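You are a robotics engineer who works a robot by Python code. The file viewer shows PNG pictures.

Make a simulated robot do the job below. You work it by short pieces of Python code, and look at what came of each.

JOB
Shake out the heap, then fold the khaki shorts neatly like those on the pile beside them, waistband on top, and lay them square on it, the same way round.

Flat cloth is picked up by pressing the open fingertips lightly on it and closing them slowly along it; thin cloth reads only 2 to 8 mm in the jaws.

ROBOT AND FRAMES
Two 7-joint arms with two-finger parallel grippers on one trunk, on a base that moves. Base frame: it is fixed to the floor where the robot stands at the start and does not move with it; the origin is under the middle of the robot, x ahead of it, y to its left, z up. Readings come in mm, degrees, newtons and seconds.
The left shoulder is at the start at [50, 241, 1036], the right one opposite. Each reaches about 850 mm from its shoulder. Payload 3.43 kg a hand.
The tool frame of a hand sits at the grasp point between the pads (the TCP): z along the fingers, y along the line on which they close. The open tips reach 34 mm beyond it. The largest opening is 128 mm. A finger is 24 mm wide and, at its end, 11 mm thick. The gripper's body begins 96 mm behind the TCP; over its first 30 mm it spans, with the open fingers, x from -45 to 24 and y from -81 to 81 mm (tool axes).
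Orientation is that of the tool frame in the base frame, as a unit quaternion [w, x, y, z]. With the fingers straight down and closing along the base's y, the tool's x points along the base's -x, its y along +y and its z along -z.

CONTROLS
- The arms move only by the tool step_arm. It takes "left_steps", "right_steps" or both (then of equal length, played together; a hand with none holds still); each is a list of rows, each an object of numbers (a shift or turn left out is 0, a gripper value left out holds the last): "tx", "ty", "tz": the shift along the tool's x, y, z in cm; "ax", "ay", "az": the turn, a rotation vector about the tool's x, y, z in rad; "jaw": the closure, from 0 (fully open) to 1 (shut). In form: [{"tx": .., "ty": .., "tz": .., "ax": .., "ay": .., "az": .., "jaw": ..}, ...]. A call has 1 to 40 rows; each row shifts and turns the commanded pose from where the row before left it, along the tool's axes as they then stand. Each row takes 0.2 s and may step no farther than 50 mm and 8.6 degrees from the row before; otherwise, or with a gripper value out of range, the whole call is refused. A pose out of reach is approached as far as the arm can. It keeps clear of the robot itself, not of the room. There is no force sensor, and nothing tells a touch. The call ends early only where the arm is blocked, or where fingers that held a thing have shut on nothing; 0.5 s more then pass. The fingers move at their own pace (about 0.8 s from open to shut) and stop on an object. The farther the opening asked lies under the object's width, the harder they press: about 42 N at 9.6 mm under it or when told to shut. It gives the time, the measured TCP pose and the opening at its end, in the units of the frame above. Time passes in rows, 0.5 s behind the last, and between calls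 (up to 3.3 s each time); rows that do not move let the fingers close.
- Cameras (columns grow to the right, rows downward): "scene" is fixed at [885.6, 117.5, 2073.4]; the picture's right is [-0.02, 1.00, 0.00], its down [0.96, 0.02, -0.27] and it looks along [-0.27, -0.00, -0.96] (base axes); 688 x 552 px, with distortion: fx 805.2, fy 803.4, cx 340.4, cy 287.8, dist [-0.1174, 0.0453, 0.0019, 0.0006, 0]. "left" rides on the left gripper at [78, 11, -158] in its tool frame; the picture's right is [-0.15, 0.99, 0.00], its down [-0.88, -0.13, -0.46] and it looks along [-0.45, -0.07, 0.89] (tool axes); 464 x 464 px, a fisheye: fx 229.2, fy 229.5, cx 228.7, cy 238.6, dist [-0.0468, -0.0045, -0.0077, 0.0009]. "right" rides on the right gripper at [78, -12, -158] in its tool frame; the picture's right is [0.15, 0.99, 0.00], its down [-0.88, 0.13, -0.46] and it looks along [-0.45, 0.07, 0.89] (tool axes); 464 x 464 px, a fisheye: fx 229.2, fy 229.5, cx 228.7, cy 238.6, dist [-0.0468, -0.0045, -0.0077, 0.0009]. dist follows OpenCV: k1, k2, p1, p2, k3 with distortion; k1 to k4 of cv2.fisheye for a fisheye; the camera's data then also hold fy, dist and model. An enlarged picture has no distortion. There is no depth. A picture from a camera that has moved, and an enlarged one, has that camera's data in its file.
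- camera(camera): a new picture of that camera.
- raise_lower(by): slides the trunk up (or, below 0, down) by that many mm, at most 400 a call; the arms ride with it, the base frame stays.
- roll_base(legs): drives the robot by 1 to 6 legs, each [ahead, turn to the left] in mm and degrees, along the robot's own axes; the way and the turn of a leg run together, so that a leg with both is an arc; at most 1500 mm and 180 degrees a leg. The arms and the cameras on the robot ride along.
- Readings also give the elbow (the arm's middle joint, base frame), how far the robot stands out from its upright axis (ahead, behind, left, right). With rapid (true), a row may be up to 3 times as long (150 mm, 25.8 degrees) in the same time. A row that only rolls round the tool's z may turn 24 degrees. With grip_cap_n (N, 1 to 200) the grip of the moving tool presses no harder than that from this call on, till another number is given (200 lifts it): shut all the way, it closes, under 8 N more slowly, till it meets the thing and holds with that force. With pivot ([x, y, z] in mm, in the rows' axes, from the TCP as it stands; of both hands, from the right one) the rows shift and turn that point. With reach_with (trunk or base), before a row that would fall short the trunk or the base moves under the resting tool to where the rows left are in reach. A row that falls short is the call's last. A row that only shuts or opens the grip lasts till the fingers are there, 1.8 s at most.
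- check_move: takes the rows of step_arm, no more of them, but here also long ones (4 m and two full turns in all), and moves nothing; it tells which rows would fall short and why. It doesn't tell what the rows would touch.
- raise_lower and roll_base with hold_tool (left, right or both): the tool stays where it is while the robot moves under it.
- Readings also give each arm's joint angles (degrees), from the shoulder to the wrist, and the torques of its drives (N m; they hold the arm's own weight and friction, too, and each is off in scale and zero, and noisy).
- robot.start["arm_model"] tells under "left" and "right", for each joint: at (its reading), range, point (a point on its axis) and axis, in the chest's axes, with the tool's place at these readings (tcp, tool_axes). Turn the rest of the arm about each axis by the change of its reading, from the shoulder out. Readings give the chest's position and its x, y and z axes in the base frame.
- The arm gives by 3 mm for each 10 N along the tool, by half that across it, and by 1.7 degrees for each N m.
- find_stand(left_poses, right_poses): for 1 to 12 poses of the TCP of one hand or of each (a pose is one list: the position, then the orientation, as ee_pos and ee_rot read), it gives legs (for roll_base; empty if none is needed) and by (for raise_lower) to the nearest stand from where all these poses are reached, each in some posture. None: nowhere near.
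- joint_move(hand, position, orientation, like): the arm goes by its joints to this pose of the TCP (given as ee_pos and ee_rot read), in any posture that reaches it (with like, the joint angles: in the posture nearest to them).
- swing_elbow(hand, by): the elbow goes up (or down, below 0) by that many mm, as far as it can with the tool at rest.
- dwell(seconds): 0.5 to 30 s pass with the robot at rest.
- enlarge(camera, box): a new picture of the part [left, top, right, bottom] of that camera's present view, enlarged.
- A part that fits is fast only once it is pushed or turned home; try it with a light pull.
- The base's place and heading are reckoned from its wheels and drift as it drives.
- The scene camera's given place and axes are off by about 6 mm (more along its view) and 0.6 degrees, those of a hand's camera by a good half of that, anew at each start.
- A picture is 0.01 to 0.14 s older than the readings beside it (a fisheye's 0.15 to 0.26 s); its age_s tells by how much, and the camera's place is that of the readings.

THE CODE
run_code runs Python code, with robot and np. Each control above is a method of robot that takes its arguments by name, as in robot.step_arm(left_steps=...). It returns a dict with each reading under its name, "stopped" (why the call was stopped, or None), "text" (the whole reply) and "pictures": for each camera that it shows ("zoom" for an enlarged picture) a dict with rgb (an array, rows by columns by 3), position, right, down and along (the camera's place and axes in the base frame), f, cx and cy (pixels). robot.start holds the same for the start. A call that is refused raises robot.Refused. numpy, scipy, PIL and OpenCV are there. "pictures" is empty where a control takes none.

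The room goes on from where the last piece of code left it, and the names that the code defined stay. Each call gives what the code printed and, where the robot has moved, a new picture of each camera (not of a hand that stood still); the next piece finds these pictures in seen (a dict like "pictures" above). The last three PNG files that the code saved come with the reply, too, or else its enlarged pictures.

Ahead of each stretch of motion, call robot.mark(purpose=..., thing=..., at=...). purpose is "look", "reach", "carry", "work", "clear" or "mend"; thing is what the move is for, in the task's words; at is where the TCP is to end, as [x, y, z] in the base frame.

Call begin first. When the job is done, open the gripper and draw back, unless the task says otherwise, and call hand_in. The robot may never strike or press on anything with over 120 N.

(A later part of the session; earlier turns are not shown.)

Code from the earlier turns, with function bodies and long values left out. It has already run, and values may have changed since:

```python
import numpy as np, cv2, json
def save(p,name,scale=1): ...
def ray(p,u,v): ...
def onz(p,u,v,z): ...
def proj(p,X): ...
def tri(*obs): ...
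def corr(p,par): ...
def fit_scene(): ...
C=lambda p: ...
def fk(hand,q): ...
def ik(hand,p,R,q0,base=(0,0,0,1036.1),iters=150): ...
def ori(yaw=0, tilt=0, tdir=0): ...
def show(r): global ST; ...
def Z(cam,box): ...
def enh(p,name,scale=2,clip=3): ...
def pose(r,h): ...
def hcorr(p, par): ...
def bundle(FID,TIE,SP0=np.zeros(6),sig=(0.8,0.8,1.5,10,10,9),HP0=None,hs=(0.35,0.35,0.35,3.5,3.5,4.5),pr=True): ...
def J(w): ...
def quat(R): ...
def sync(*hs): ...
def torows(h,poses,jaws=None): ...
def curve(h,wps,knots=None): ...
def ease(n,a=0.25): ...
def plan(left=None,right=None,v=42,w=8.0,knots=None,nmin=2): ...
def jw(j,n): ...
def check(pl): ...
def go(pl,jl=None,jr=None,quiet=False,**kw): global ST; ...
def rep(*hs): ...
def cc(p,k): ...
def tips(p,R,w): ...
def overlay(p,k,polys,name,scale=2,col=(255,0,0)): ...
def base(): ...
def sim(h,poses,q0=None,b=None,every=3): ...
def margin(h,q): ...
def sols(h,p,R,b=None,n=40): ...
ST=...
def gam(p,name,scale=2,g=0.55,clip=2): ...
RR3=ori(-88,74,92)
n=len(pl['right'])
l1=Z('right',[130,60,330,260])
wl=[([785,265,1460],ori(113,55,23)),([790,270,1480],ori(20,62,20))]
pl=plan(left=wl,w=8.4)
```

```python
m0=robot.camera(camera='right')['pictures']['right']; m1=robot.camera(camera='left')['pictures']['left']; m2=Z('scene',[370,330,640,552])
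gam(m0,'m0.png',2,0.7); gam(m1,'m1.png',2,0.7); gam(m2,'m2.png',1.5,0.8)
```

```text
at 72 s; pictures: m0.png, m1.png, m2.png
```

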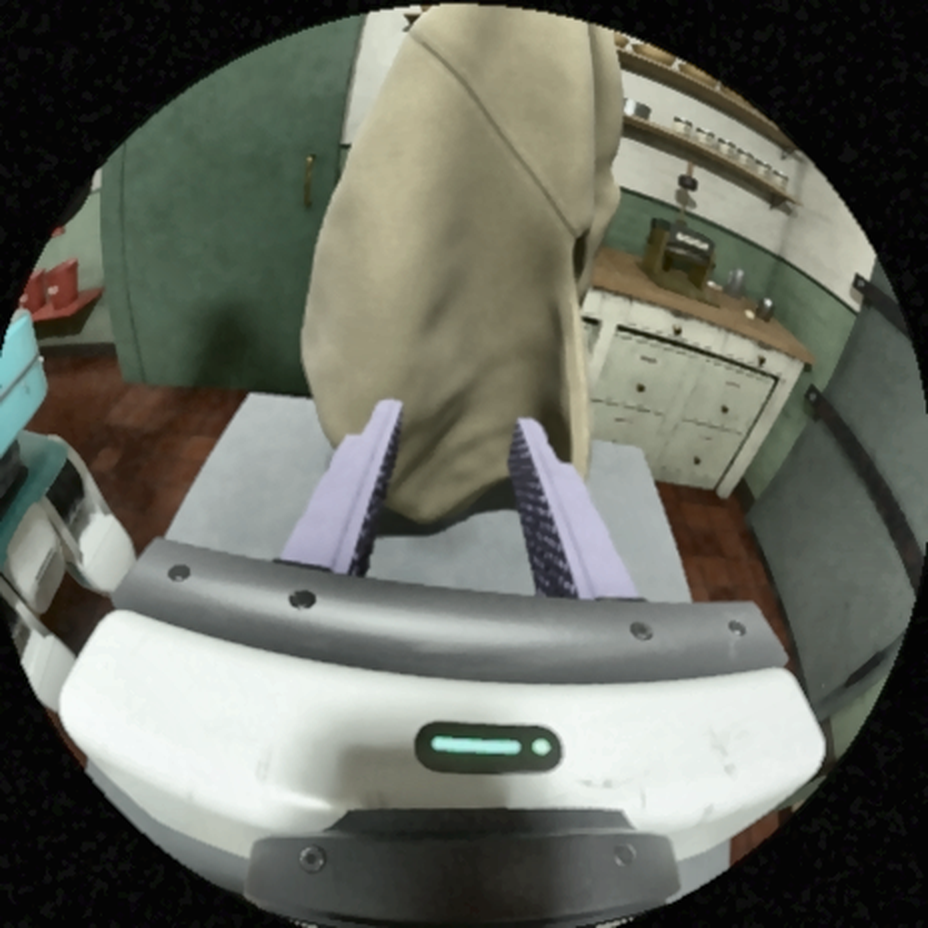

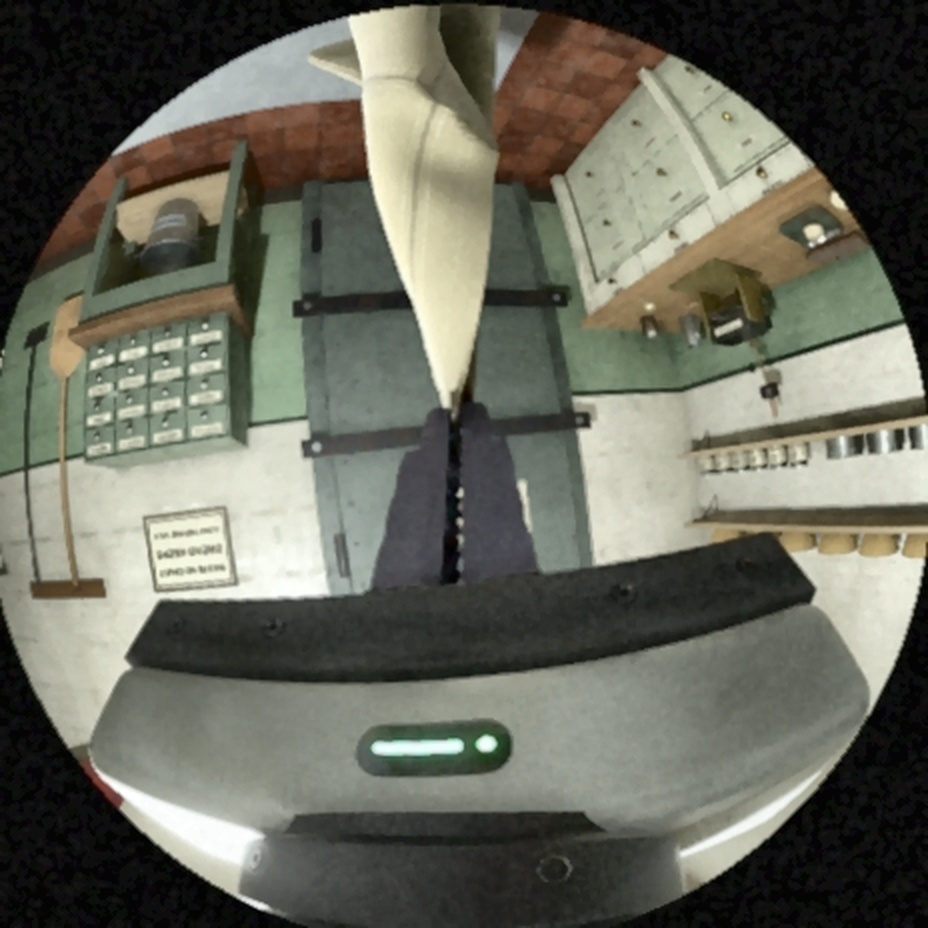

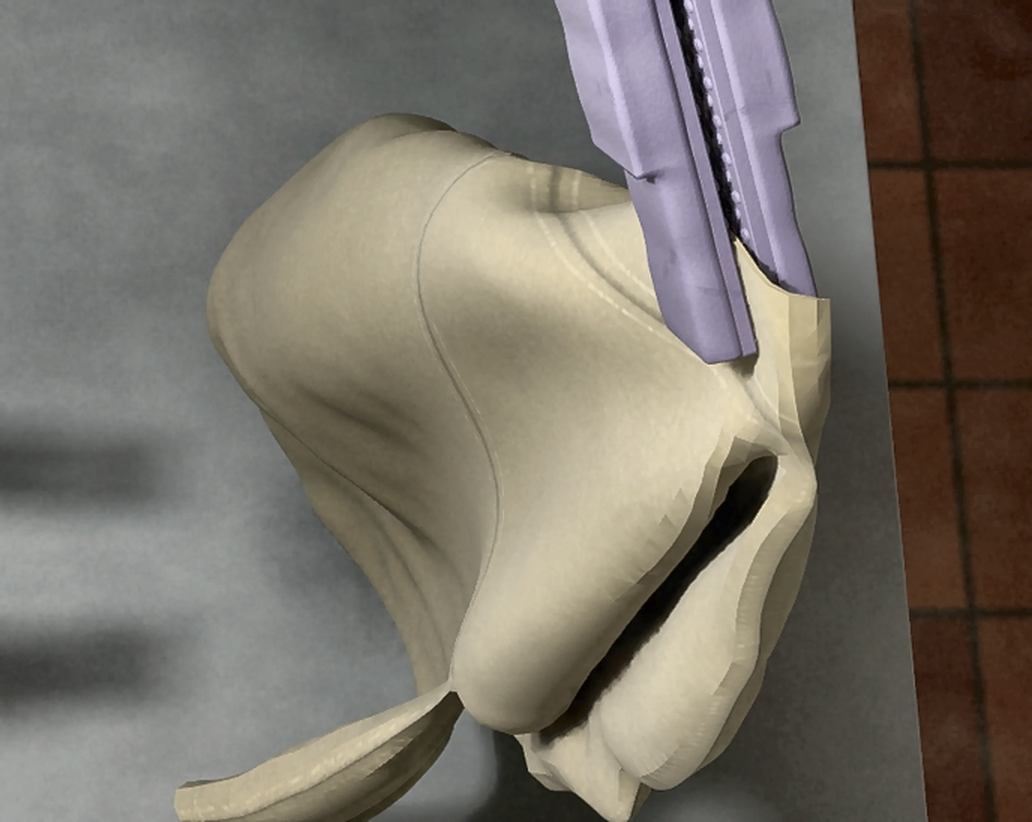

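```python
m3=Z('left',[175,3,255,83]); m4=Z('right',[140,2,230,92]); m5=Z('scene',[440,345,600,450])
gam(m3,'m3.png',2,0.7); gam(m4,'m4.png',2,0.7); gam(m5,'m5.png',1.5,0.8)
print({k:v for k,v in m3.items() if k!='rgb'})
```

```text
{'position': array([ 620.9,  222. , 1487.7]), 'right': array([-0.3,  1. ,  0.1]), 'down': array([ 0.1, -0.1,  1. ]), 'along': array([ 1. ,  0.3, -0. ]), 'f': 108.2, 'cx': 231.8, 'cy': 231.8, 'age_s': 0.217}
at 74 s; pictures: m3.png, m4.png, m5.png
```

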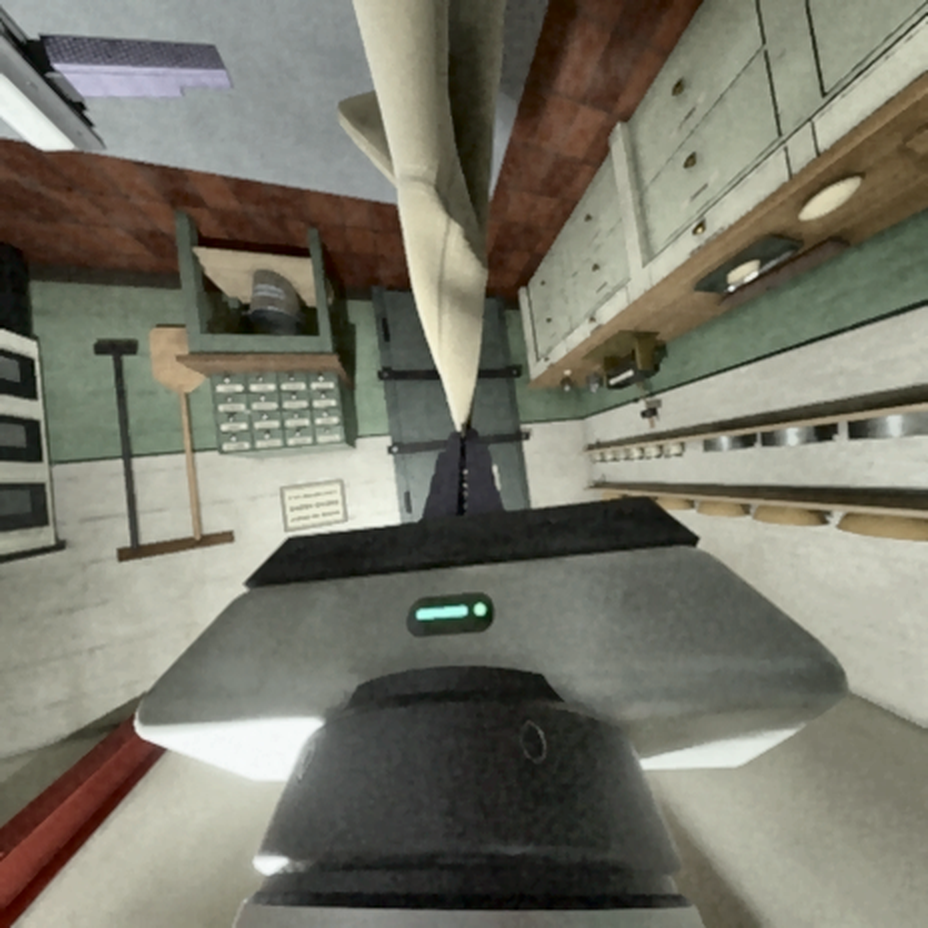

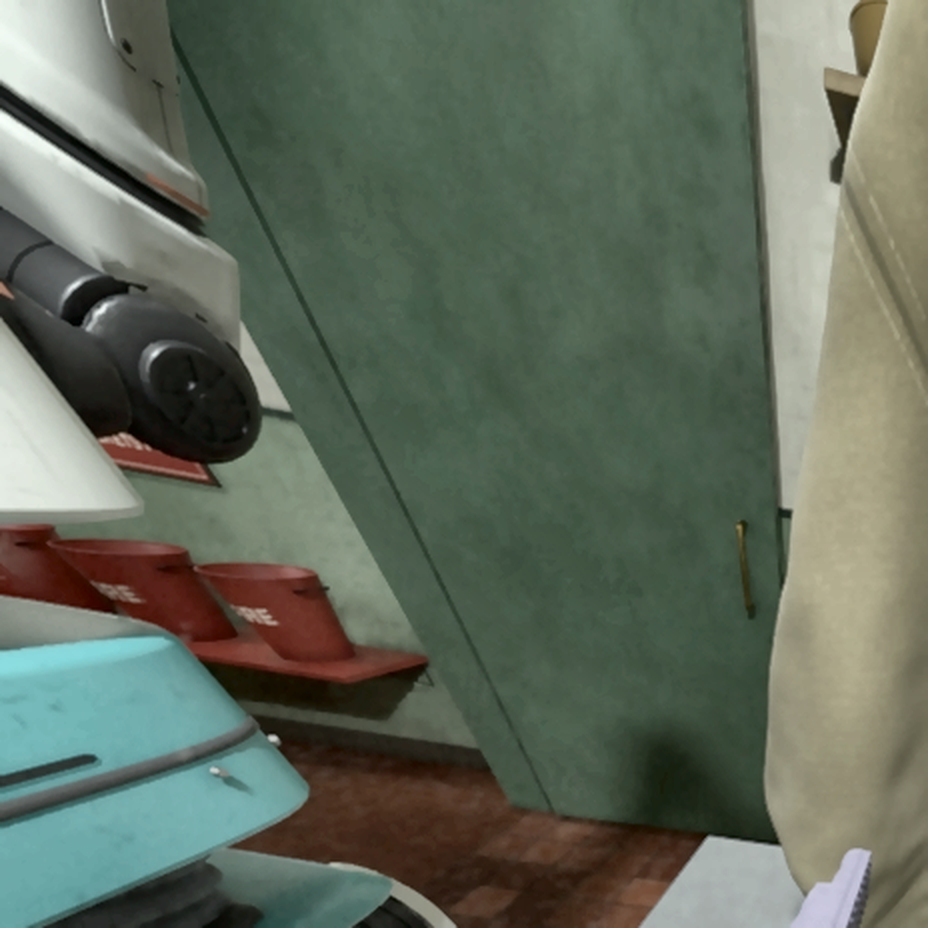

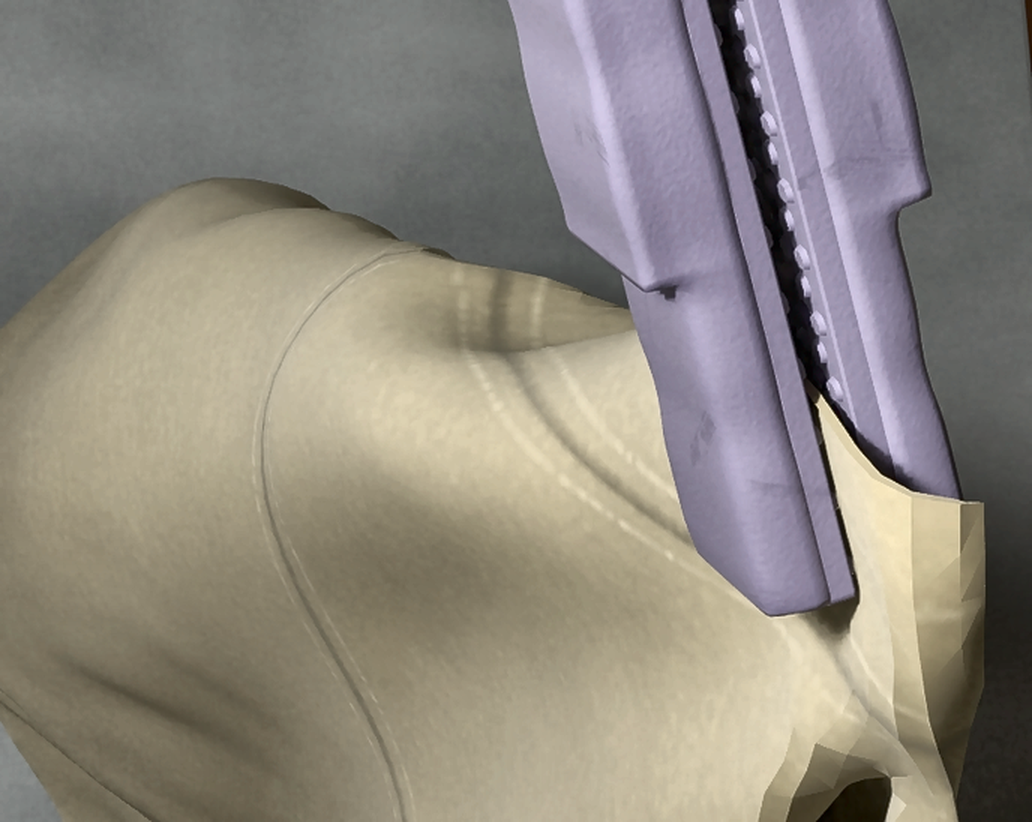

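```python
for az,tilt,p in [(-60,55,[700,150,1460]),(-80,55,[680,120,1460]),(-90,45,[660,100,1440]),(-70,62,[680,100,1470])]:
    pl=plan(left=[(p,ori(az,tilt,az))]); 
    q,w=sim('left',pl['left'],every=0); print(az,tilt,p,np.round(q).tolist(),round(w,1))
    print('   ',robot.check_move(left_steps=torows('left',pl['left']))['text'])
wl=[([770,260,1465],ori(90,35,20)),([750,230,1455],ori(160,25,0)),([740,200,1455],ori(230,35,-45))]
pl=plan(left=wl,w=8.4); check(pl); ql,_=sim('left',pl['left'])
```

```text
-60 55 [700, 150, 1460] [108.0, 21.0, -37.0, 79.0, -90.0, 96.0, -170.0] 9.3
    every row is in reach
-80 55 [680, 120, 1460] [99.0, 9.0, -19.0, 80.0, -95.0, 105.0, -170.0] 52.6
    left hand would fall short: row 12, 13, 14, 15, 16 (row 12: joint 7 at its end (1 is at the shoulder); short by 6.0 mm and 4.0 degrees; another posture of the arm reaches the last pose; with reach_with the robot looks for a place from which the rows are in reach)
-90 45 [660, 100, 1440] [101.0, 4.0, -20.0, 78.0, -91.0, 113.0, -170.0] 69.9
    left hand would fall short: row 12, 13, 14, 15, 16, 17, 18 (row 12: joint 7 at its end (1 is at the shoulder); short by 4.0 mm and 2.0 degrees; another posture of the arm reaches the last pose; with reach_with the robot looks for a place from which the rows are in reach)
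-70 62 [680, 100, 1470] [104.0, 16.0, -33.0, 83.0, -90.0, 89.0, -170.0] 17.7
    left hand would fall short: row 13, 14 (row 13: joint 7 at its end (1 is at the shoulder); short by 6.0 mm and 3.0 degrees; another posture of the arm reaches the last pose; with reach_with the robot looks for a place from which the rows are in reach)
34 rows; every row is in reach
0 [153.0, 14.0, -115.0, 70.0, -89.0, 83.0, -112.0] e0.1
3 [152.0, 12.0, -115.0, 65.0, -86.0, 87.0, -104.0] e0.3
6 [150.0, 8.0, -114.0, 56.0, -81.0, 93.0, -93.0] e0.0
9 [147.0, 4.0, -113.0, 43.0, -75.0, 99.0, -78.0] e0.0
12 [145.0, 1.0, -112.0, 32.0, -70.0, 104.0, -60.0] e0.4
15 [144.0, -2.0, -112.0, 24.0, -67.0, 108.0, -39.0] e0.5
18 [143.0, -2.0, -111.0, 22.0, -63.0, 109.0, -14.0] e0.2
21 [143.0, -1.0, -110.0, 23.0, -59.0, 109.0, 11.0] e0.1
24 [142.0, 1.0, -108.0, 22.0, -54.0, 109.0, 35.0] e0.4
27 [143.0, 9.0, -106.0, 34.0, -49.0, 102.0, 61.0] e0.3
30 [144.0, 14.0, -106.0, 43.0, -46.0, 95.0, 79.0] e0.1
33 [145.0, 17.0, -106.0, 48.0, -45.0, 91.0, 89.0] e0.3
at 74 s; pictures: scene
```

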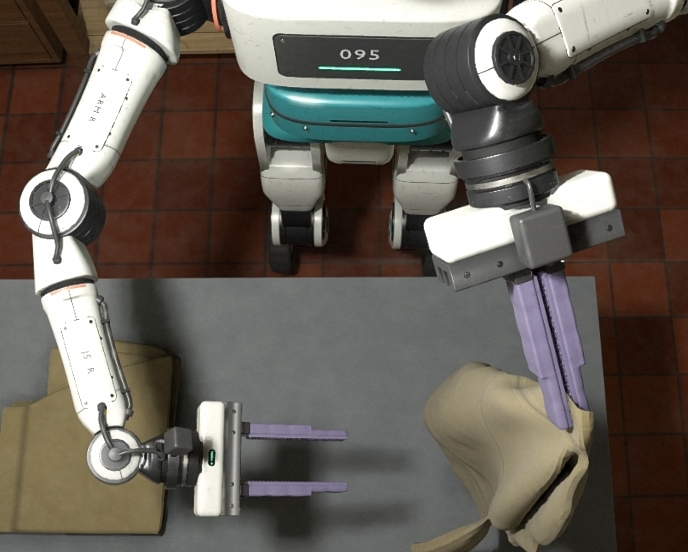

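```python
robot.mark(purpose='work',thing='turn the hanging shorts to bring the other waist corner to the right hand',at=[755,225,1455])
wl=[([775,265,1465],ori(90,36,25)),([760,245,1455],ori(160,25,0)),([755,225,1455],ori(228,36,-45))]
RR4=ori(-112,72,68)
wr=[([760,25,1115],ori(-96,73,84)),([705,10,1128],ori(-104,72,76)),([675,10,1130],RR4)]
pl=plan(left=wl,right=wr,w=8.4,knots=[0,.34,.67,1]); check(pl); _=sim('right',pl['right'],every=8)
go(pl)
```

```text
35 rows; every row is in reach
0 [84.0, 25.0, -89.0, 46.0, -18.0, 71.0, -90.0] e0.1
8 [85.0, 40.0, -90.0, 70.0, -19.0, 59.0, -85.0] e0.4
16 [88.0, 56.0, -92.0, 94.0, -22.0, 44.0, -78.0] e0.3
24 [92.0, 65.0, -97.0, 111.0, -28.0, 32.0, -68.0] e0.4
32 [97.0, 70.0, -102.0, 119.0, -34.0, 23.0, -60.0] e0.2
34 [98.0, 70.0, -102.0, 120.0, -35.0, 22.0, -59.0] e0.1
left pos [ 754.7  225.9 1455.5] err [-0.3  0.9  0.5] aerr 0.3 w 3.1 q [142.4, 19.1, -103.4, 45.4, -47.9, 91.7, 83.5] elbow [453.0, 438.0, 1455.0]
right pos [ 675.1   10.4 1131.4] err [0.1 0.4 1.4] aerr 0.2 w 49.7 q [98.4, 69.8, -103.1, 120.1, -34.8, 21.7, -59.4] elbow [380.0, -411.0, 1235.0]
t 81.3 chest [213.1, 116.9, 1221.0] base [211.5, 114.6, -0.8]
at 81 s; pictures: scene, right, left
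```

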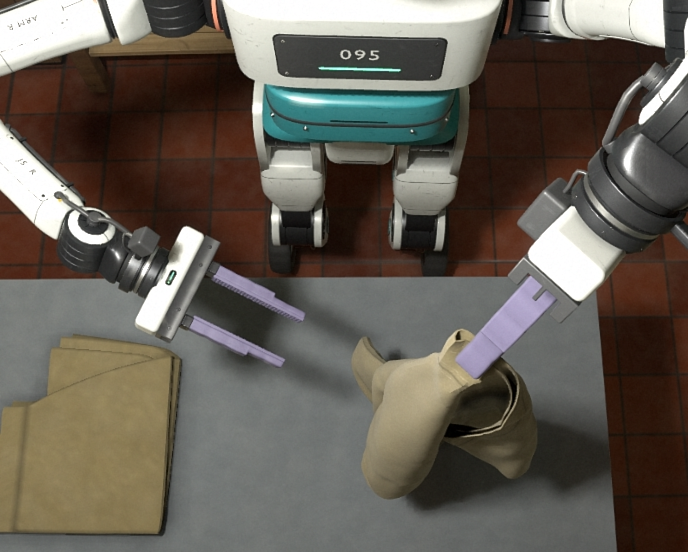

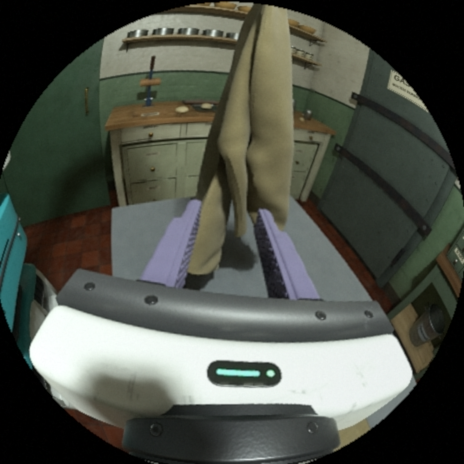

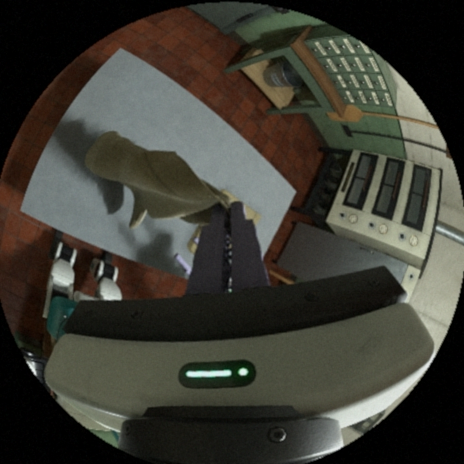

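```python
n0=robot.camera(camera='right')['pictures']['right']; n1=Z('right',[140,70,320,250]); n2=Z('scene',[340,280,600,540])
gam(n0,'n0.png',2,0.7); gam(n1,'n1.png',2,0.7); gam(n2,'n2.png',1.5,0.8)
```

```text
at 83 s; pictures: n0.png, n1.png, n2.png
```

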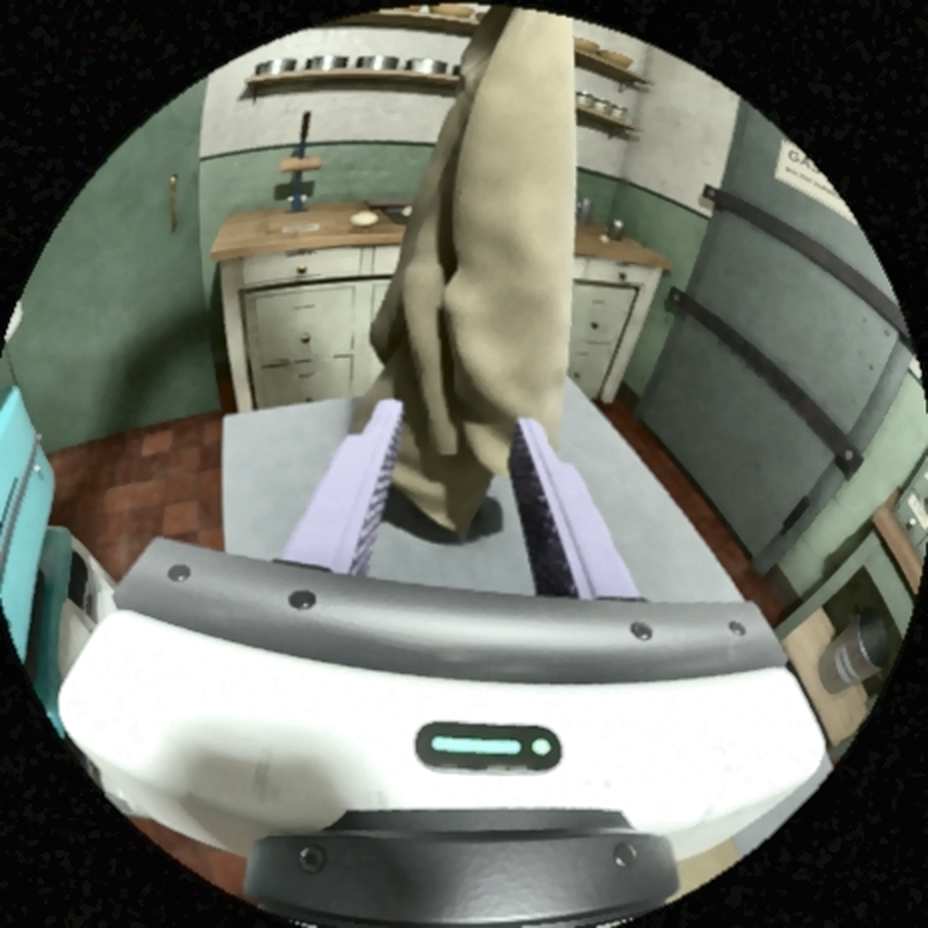

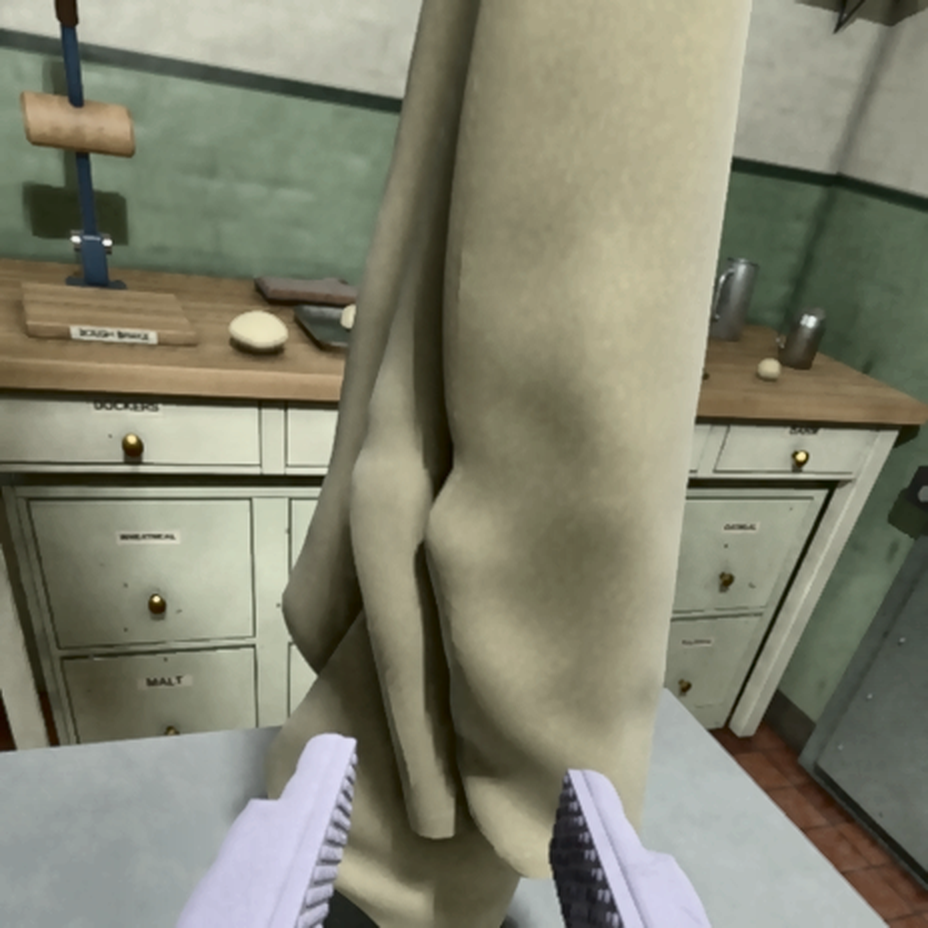

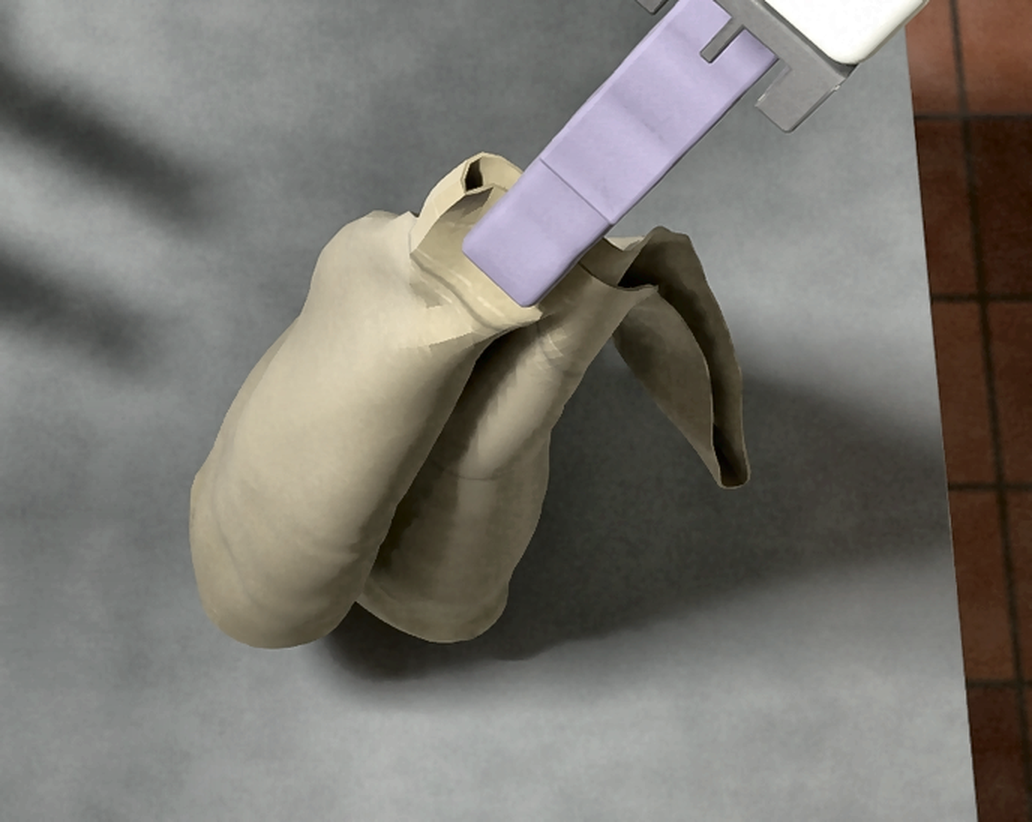

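```python
o0=robot.camera(camera='left')['pictures']['left']; o1=Z('left',[75,105,235,265]); o2=Z('scene',[380,310,600,510])
gam(o0,'o0.png',2,0.7); gam(o1,'o1.png',2,0.6); gam(o2,'o2.png',1.5,0.7)
```

```text
at 86 s; pictures: o0.png, o1.png, o2.png
```

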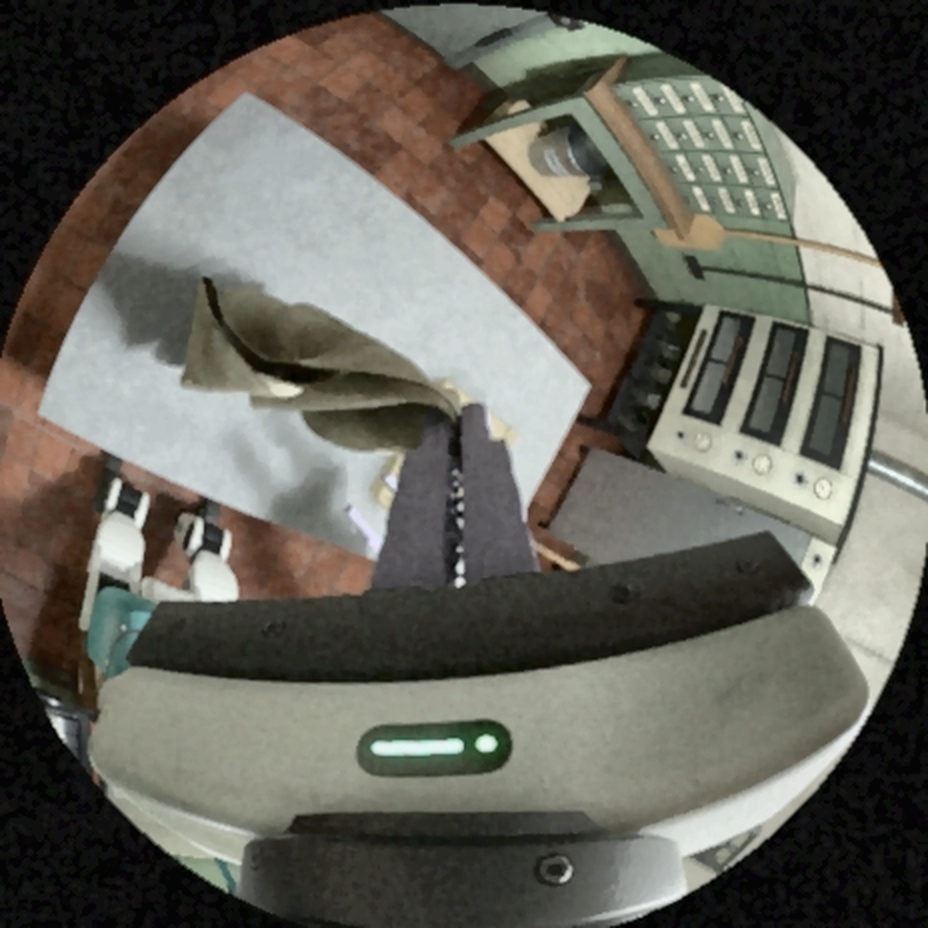

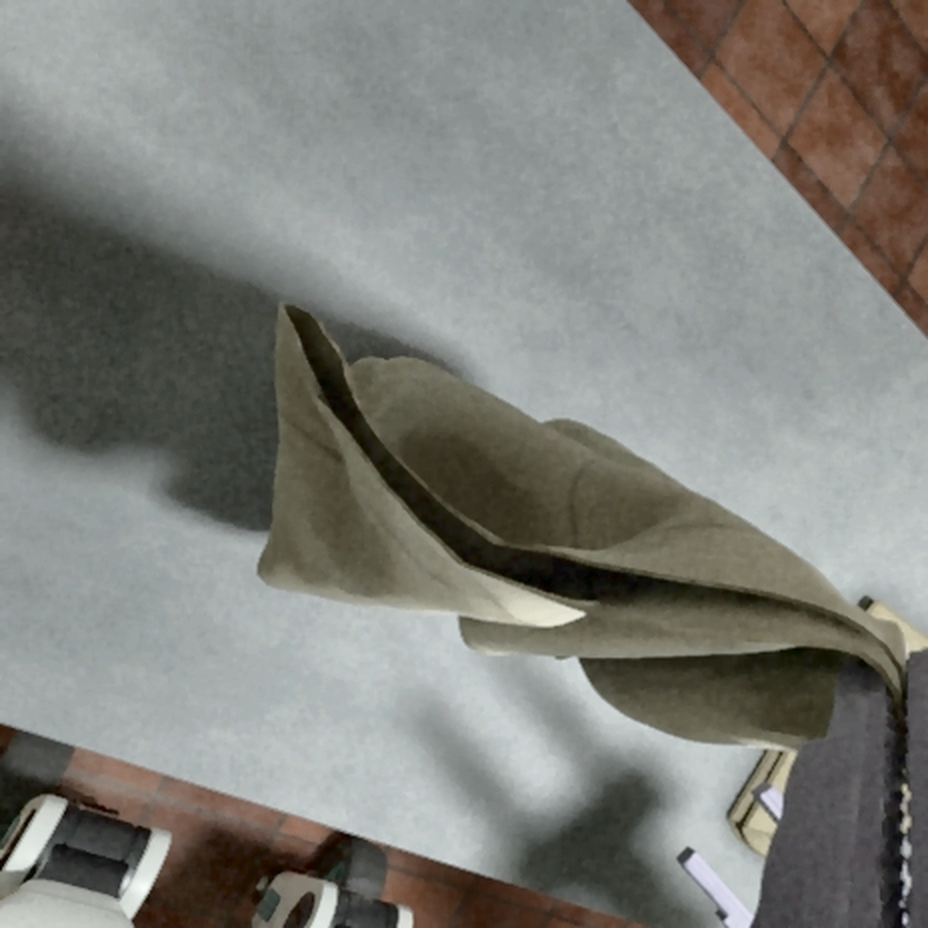

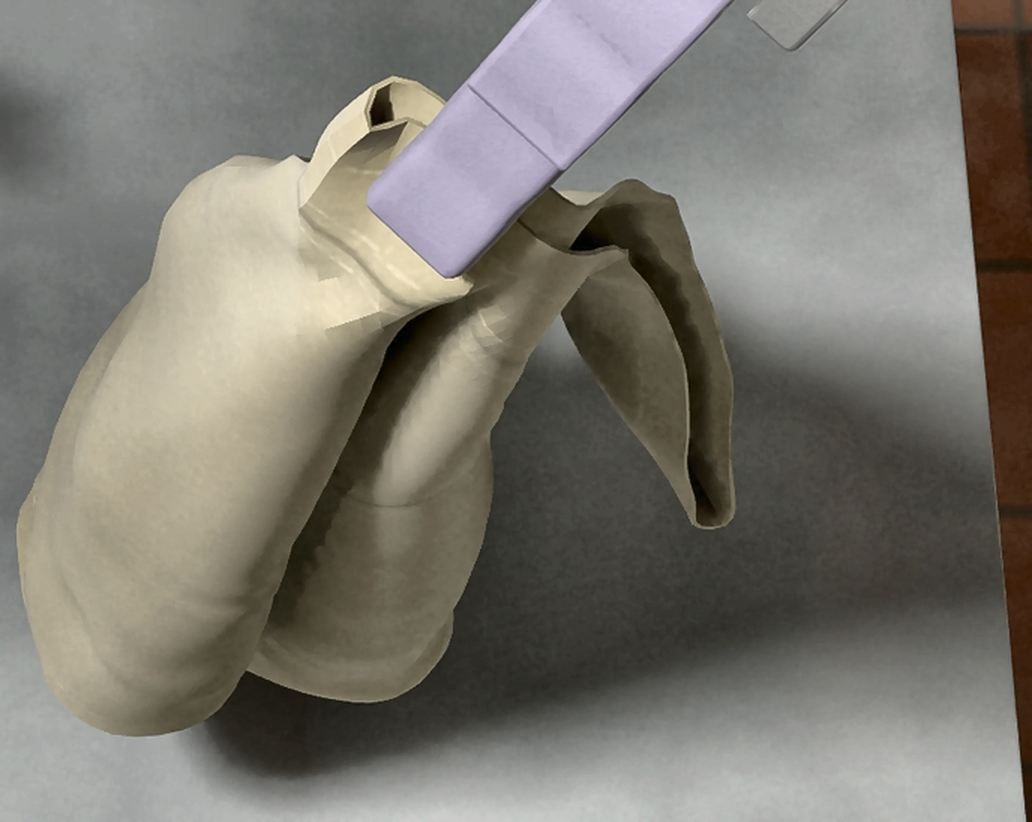

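```python
O1=cc(o1,'l');O2=cc(o2,'s')
C2,e=tri((O1,286/2,303/2),(O2,712/1.5,527/1.5)); print('C2',C2,e)
print('kinkF',tri((O1,585/2,612/2),(O2,632/1.5,180/1.5)))
print('kinkB',tri((O1,497/2,543/2),(O2,627/1.5,252/1.5)))
print('lobe',tri((O1,385/2,357/2),(O2,385/1.5,700/1.5)))
def epi(pa,ua,va,pb,sb,zs):
    for z in zs:
        X=onz(pa,ua,va,z); print('  ',X,np.round(proj(pb,X)[0]*sb))
print('hip'); epi(O1,260/2,570/2,O2,1.5,(950,1000,1050,1100))
print('seam at groove'); epi(O1,278/2,420/2,O2,1.5,(1050,1075,1100,1125))
print('edge F'); epi(O1,400/2,495/2,O2,1.5,(1150,1175,1200,1225,1250))
print(pose(ST,'left')[0]+34*pose(ST,'left')[1][:,2])
```

```text
C2 [ 799.4  339.3 1104.4] [2.2, 2.2]
kinkF (array([ 749.1,  264.3, 1365. ]), [2.2, 2.2])
kinkB (array([ 754.4,  274.9, 1306.1]), [1.9, 1.9])
lobe (array([839.4, 279.3, 820.7]), [2.2, 2.2])
hip
   [682.6 289.1 950. ] [457. 231.]
   [ 687.7  293.3 1000. ] [493. 219.]
   [ 692.8  297.5 1050. ] [532. 207.]
   [ 697.8  301.7 1100. ] [575. 193.]
seam at groove
   [ 759.6  321.3 1050. ] [614. 418.]
   [ 759.   322.3 1075. ] [634. 406.]
   [ 758.4  323.3 1100. ] [654. 394.]
   [ 757.9  324.3 1125. ] [675. 381.]
edge F
   [ 757.   279.1 1150. ] [535. 363.]
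   [ 756.4  282.7 1175. ] [563. 348.]
   [ 755.9  286.4 1200. ] [594. 333.]
   [ 755.3  290.1 1225. ] [626. 317.]
   [ 754.7  293.7 1250. ] [660. 300.]
[ 768.8  211.6 1428. ]
at 86 s; pictures: none, as the robot has not moved
```

```python
RL3=ori(130,27,-105); RR5=ori(-75,60,105)
wl=[([700,190,1440],ori(182,31,-72)),([600,125,1410],RL3)]
wr=[([700,-75,1135],ori(-92,66,88)),([745,-85,1130],RR5)]
pl=plan(left=wl,right=wr,w=6.5,v=25,knots=[0,.5,1]); check(pl); _=sim('left',pl['left']); _=sim('right',pl['right'],every=6)
```

```text
20 rows; every row is in reach
0 [142.0, 19.0, -103.0, 45.0, -48.0, 92.0, 82.0] e0.1
3 [141.0, 19.0, -101.0, 44.0, -47.0, 94.0, 73.0] e0.4
6 [140.0, 18.0, -97.0, 44.0, -45.0, 98.0, 59.0] e0.4
9 [138.0, 17.0, -94.0, 44.0, -43.0, 102.0, 47.0] e0.4
12 [137.0, 17.0, -90.0, 48.0, -41.0, 104.0, 34.0] e0.5
15 [135.0, 17.0, -86.0, 54.0, -39.0, 106.0, 23.0] e0.4
18 [134.0, 15.0, -83.0, 57.0, -38.0, 106.0, 17.0] e0.1
19 [134.0, 15.0, -83.0, 58.0, -38.0, 106.0, 16.0] e0.1
0 [98.0, 70.0, -102.0, 119.0, -34.0, 24.0, -61.0] e0.3
6 [95.0, 69.0, -96.0, 101.0, -25.0, 52.0, -75.0] e0.0
12 [96.0, 57.0, -96.0, 78.0, -24.0, 76.0, -83.0] e0.0
18 [96.0, 43.0, -96.0, 56.0, -25.0, 92.0, -91.0] e0.4
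19 [96.0, 42.0, -96.0, 54.0, -25.0, 94.0, -91.0] e0.3
at 87 s; pictures: scene
```

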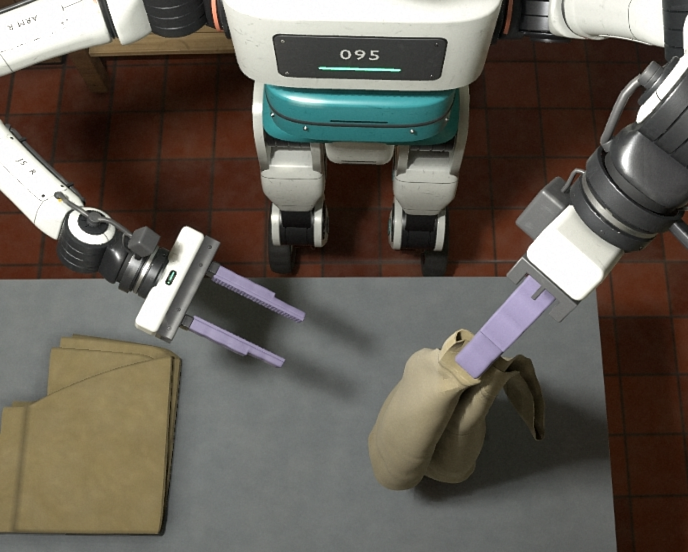

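```python
robot.mark(purpose='reach',thing='other waist corner of the khaki shorts',at=[715,70,1085])
wl=[([695,190,1450],ori(182,32,-72)),([600,130,1428],ori(130,29,-103))]
pl=plan(left=wl,right=wr,w=6.5,v=25,knots=[0,.5,1]); check(pl); go(pl)
```

```text
20 rows; every row is in reach
left pos [ 599.7  130.5 1428.6] err [-0.3  0.5  0.6] aerr 0.2 w 3.1 q [134.2, 15.2, -79.9, 54.8, -38.6, 107.9, 16.0] elbow [482.0, 416.0, 1436.0]
right pos [ 744.7  -84.4 1131.7] err [-0.3  0.6  1.7] aerr 0.2 w 49.7 q [95.6, 42.2, -95.3, 54.6, -25.9, 93.5, -90.8] elbow [499.0, -322.0, 1243.0]
t 90.9 chest [213.0, 117.0, 1220.9] base [211.5, 114.6, -0.8]
at 91 s; pictures: scene, right, left
```

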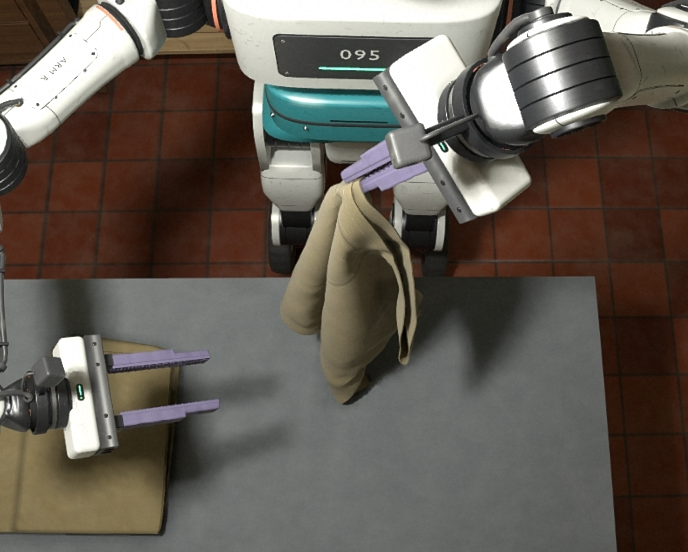

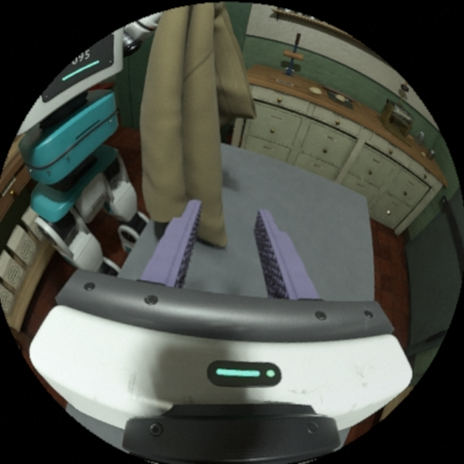

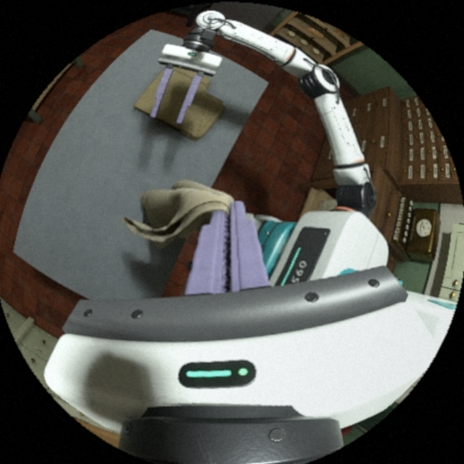

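```python
p0=robot.camera(camera='right')['pictures']['right']; p1=Z('right',[130,90,300,260]); p2=Z('scene',[250,190,460,420])
gam(p0,'p0.png',2,0.7); gam(p1,'p1.png',2,0.7); gam(p2,'p2.png',1.5,0.8)
```

```text
at 92 s; pictures: p0.png, p1.png, p2.png
```

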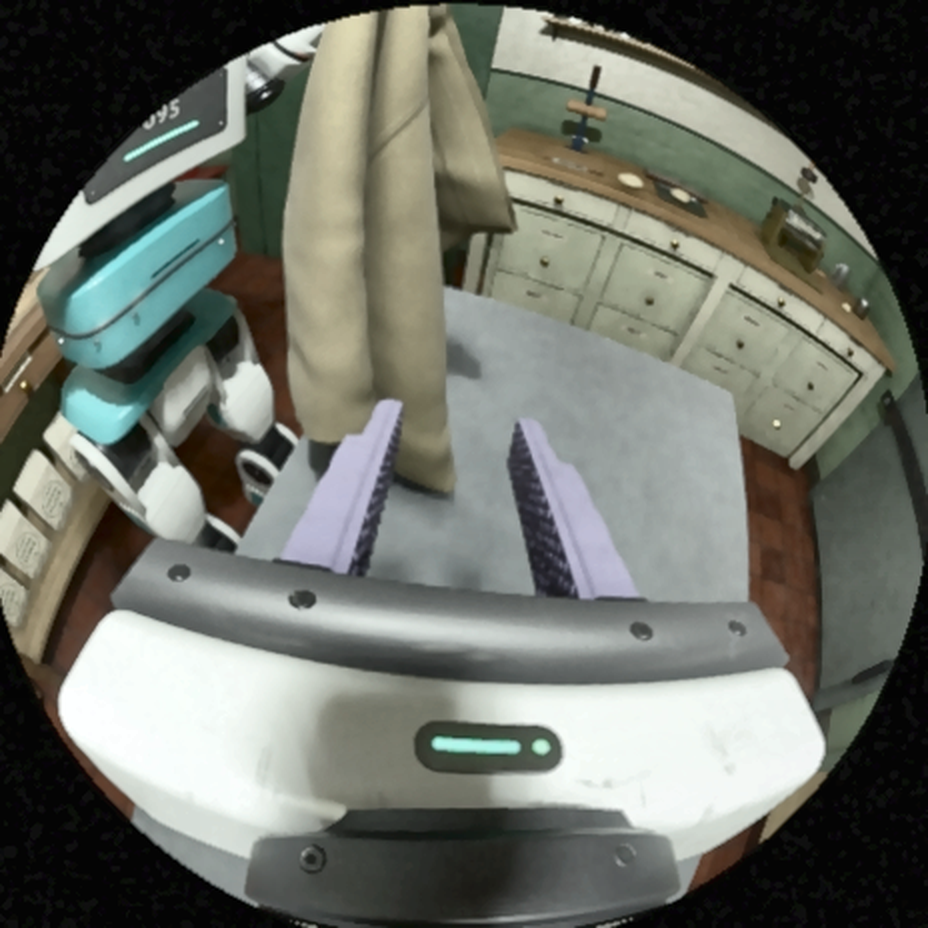

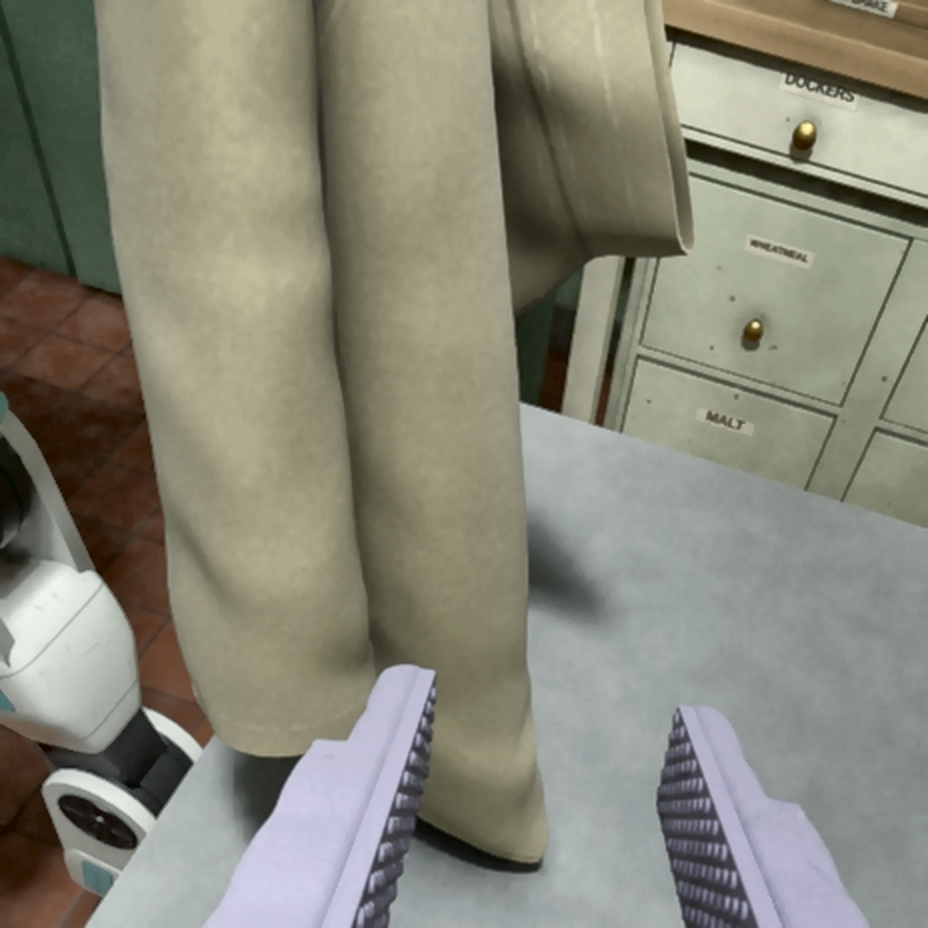

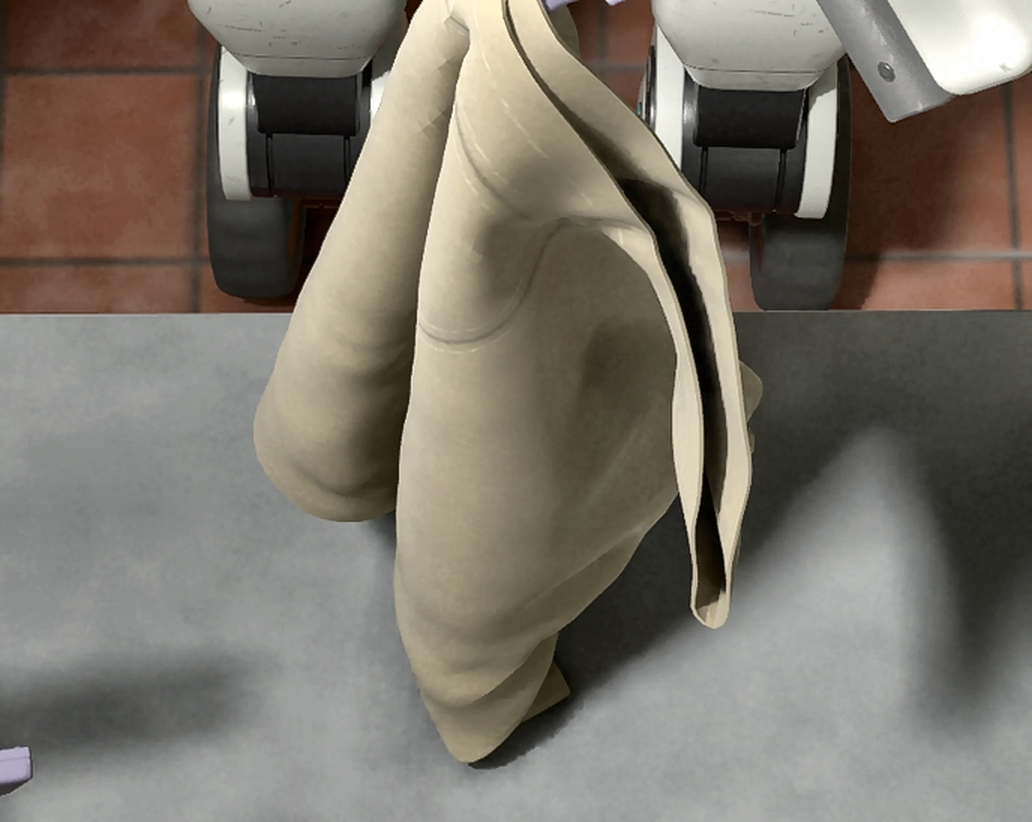

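```python
P1=cc(p1,'r');P2=cc(p2,'s')
C2,e=tri((P1,688/2,254/2),(P2,710/1.5,627/1.5)); print('C2',C2,e)
print('tips',pose(ST,'left')[0]+34*pose(ST,'left')[1][:,2])
epi(P2,700/1.5,420/1.5,P1,2,(1150,1200,1250))
for p,psi,tl,td in [([580,10,1420],105,29,-128),([560,0,1415],100,29,-133),([560,20,1400],100,25,-133),([590,20,1400],108,26,-125)]:
    pl=plan(left=[(p,ori(psi,tl,td))]); q,w=sim('left',pl['left'],every=0); print(p,np.round(q).tolist(),round(w,1),robot.check_move(left_steps=torows('left',pl['left']))['text'])
for p,az,tl in [([660,20,1095],150,45),([660,20,1095],140,55),([660,20,1095],130,60),([690,175,1095],140,45)]:
    pl=plan(right=[(p,ori(az-180,tl,az))]); q,w=sim('right',pl['right'],every=0); print(p,az,tl,np.round(q).tolist(),round(w,1),robot.check_move(right_steps=torows('right',pl['right']))['text'])
```

```text
C2 [ 709.8  182.8 1102.9] [1.0, 1.0]
tips [ 595.9  114.4 1398.9]
   [ 649.8  176.2 1150. ] [545.  57.]
   [ 662.8  172.9 1200. ] [ 609. -145.]
   [ 675.8  169.6 1250. ] [ 698. -430.]
[580, 10, 1420] [143.0, -13.0, -117.0, 25.0, -0.0, 113.0, -17.0] 8.0 left hand would fall short: row 4 (row 4: joint 6 at its end (1 is at the shoulder); short by 12.0 mm and 3.0 degrees; no clear posture reaches the last pose from here; it does with the base 100.0 mm ahead and 0.0 to the left; it does with the tool turned by [-6.0, -12.0, 7.0] degrees about the base axes; with reach_with the robot looks for a place from which the rows are in reach)
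[560, 0, 1415] [143.0, -14.0, -115.0, 27.0, -0.0, 113.0, -19.0] 6.7 left hand would fall short: row 5 (row 5: joint 6 at its end (1 is at the shoulder); short by 9.0 mm and 2.0 degrees; no clear posture reaches the last pose from here; it does with the base 100.0 mm ahead and 0.0 to the left; it does with the tool turned by [-7.0, -11.0, 7.0] degrees about the base axes; with reach_with the robot looks for a place from which the rows are in reach)
[560, 20, 1400] [141.0, -10.0, -102.0, 34.0, -15.0, 113.0, -16.0] 0.5 every row is in reach
[590, 20, 1400] [139.0, -12.0, -106.0, 27.0, -15.0, 113.0, -14.0] 0.5 every row is in reach
[660, 20, 1095] 150 45 [98.0, 22.0, -98.0, 59.0, -38.0, 106.0, -108.0] 0.2 every row is in reach
[660, 20, 1095] 140 55 [94.0, 26.0, -97.0, 60.0, -31.0, 103.0, -102.0] 0.3 every row is in reach
[660, 20, 1095] 130 60 [92.0, 33.0, -96.0, 67.0, -27.0, 95.0, -97.0] 0.4 every row is in reach
[690, 175, 1095] 140 45 [97.0, -2.0, -98.0, 37.0, -35.0, 99.0, -99.0] 0.3 every row is in reach
at 92 s; pictures: scene
```

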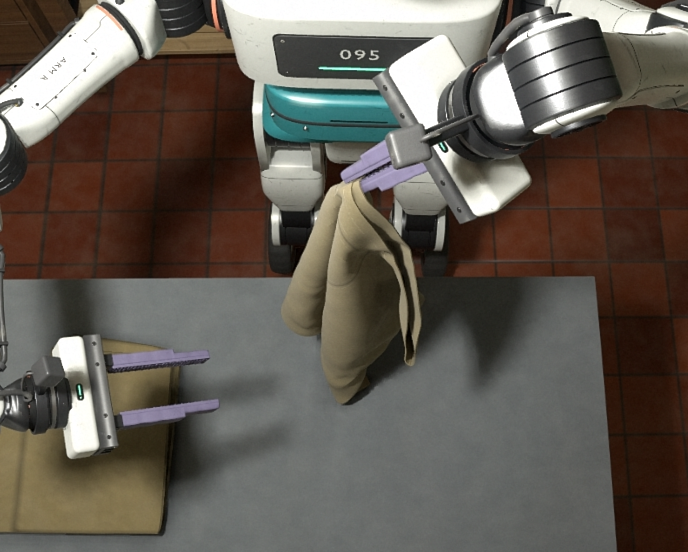

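```python
RR6=ori(-50,58,130)
pl=plan(left=[([540,40,1405],ori(102,25,-131))],right=[([725,-50,1125],RR6)],v=20,w=5); r=check(pl)
_=sim('left',pl['left'],every=10); _=sim('right',pl['right'],every=10)
if 'every row is in reach' in r['text']: go(pl)
```

```text
8 rows; every row is in reach
0 [134.0, 14.0, -80.0, 55.0, -38.0, 108.0, 15.0] e0.1
7 [133.0, -2.0, -75.0, 47.0, -37.0, 113.0, -1.0] e0.2
0 [95.0, 41.0, -95.0, 53.0, -26.0, 95.0, -92.0] e0.3
7 [104.0, 19.0, -134.0, 33.0, -0.0, 113.0, -117.0] e3.1
left pos [ 539.    40.4 1406. ] err [-1.   0.4  1. ] aerr 0.1 w 3.1 q [133.6, -2.0, -76.3, 46.7, -35.7, 112.8, -1.0] elbow [486.0, 324.0, 1438.0]
right pos [ 724.9  -50.2 1126.8] err [-0.1 -0.2  1.8] aerr 0.2 w 49.7 q [100.6, 19.7, -121.0, 30.2, -10.0, 115.5, -113.8] elbow [553.0, -217.0, 1266.0]
t 94.6 chest [212.9, 116.8, 1220.9] base [211.5, 114.6, -0.8]
at 95 s; pictures: scene, right, left
```

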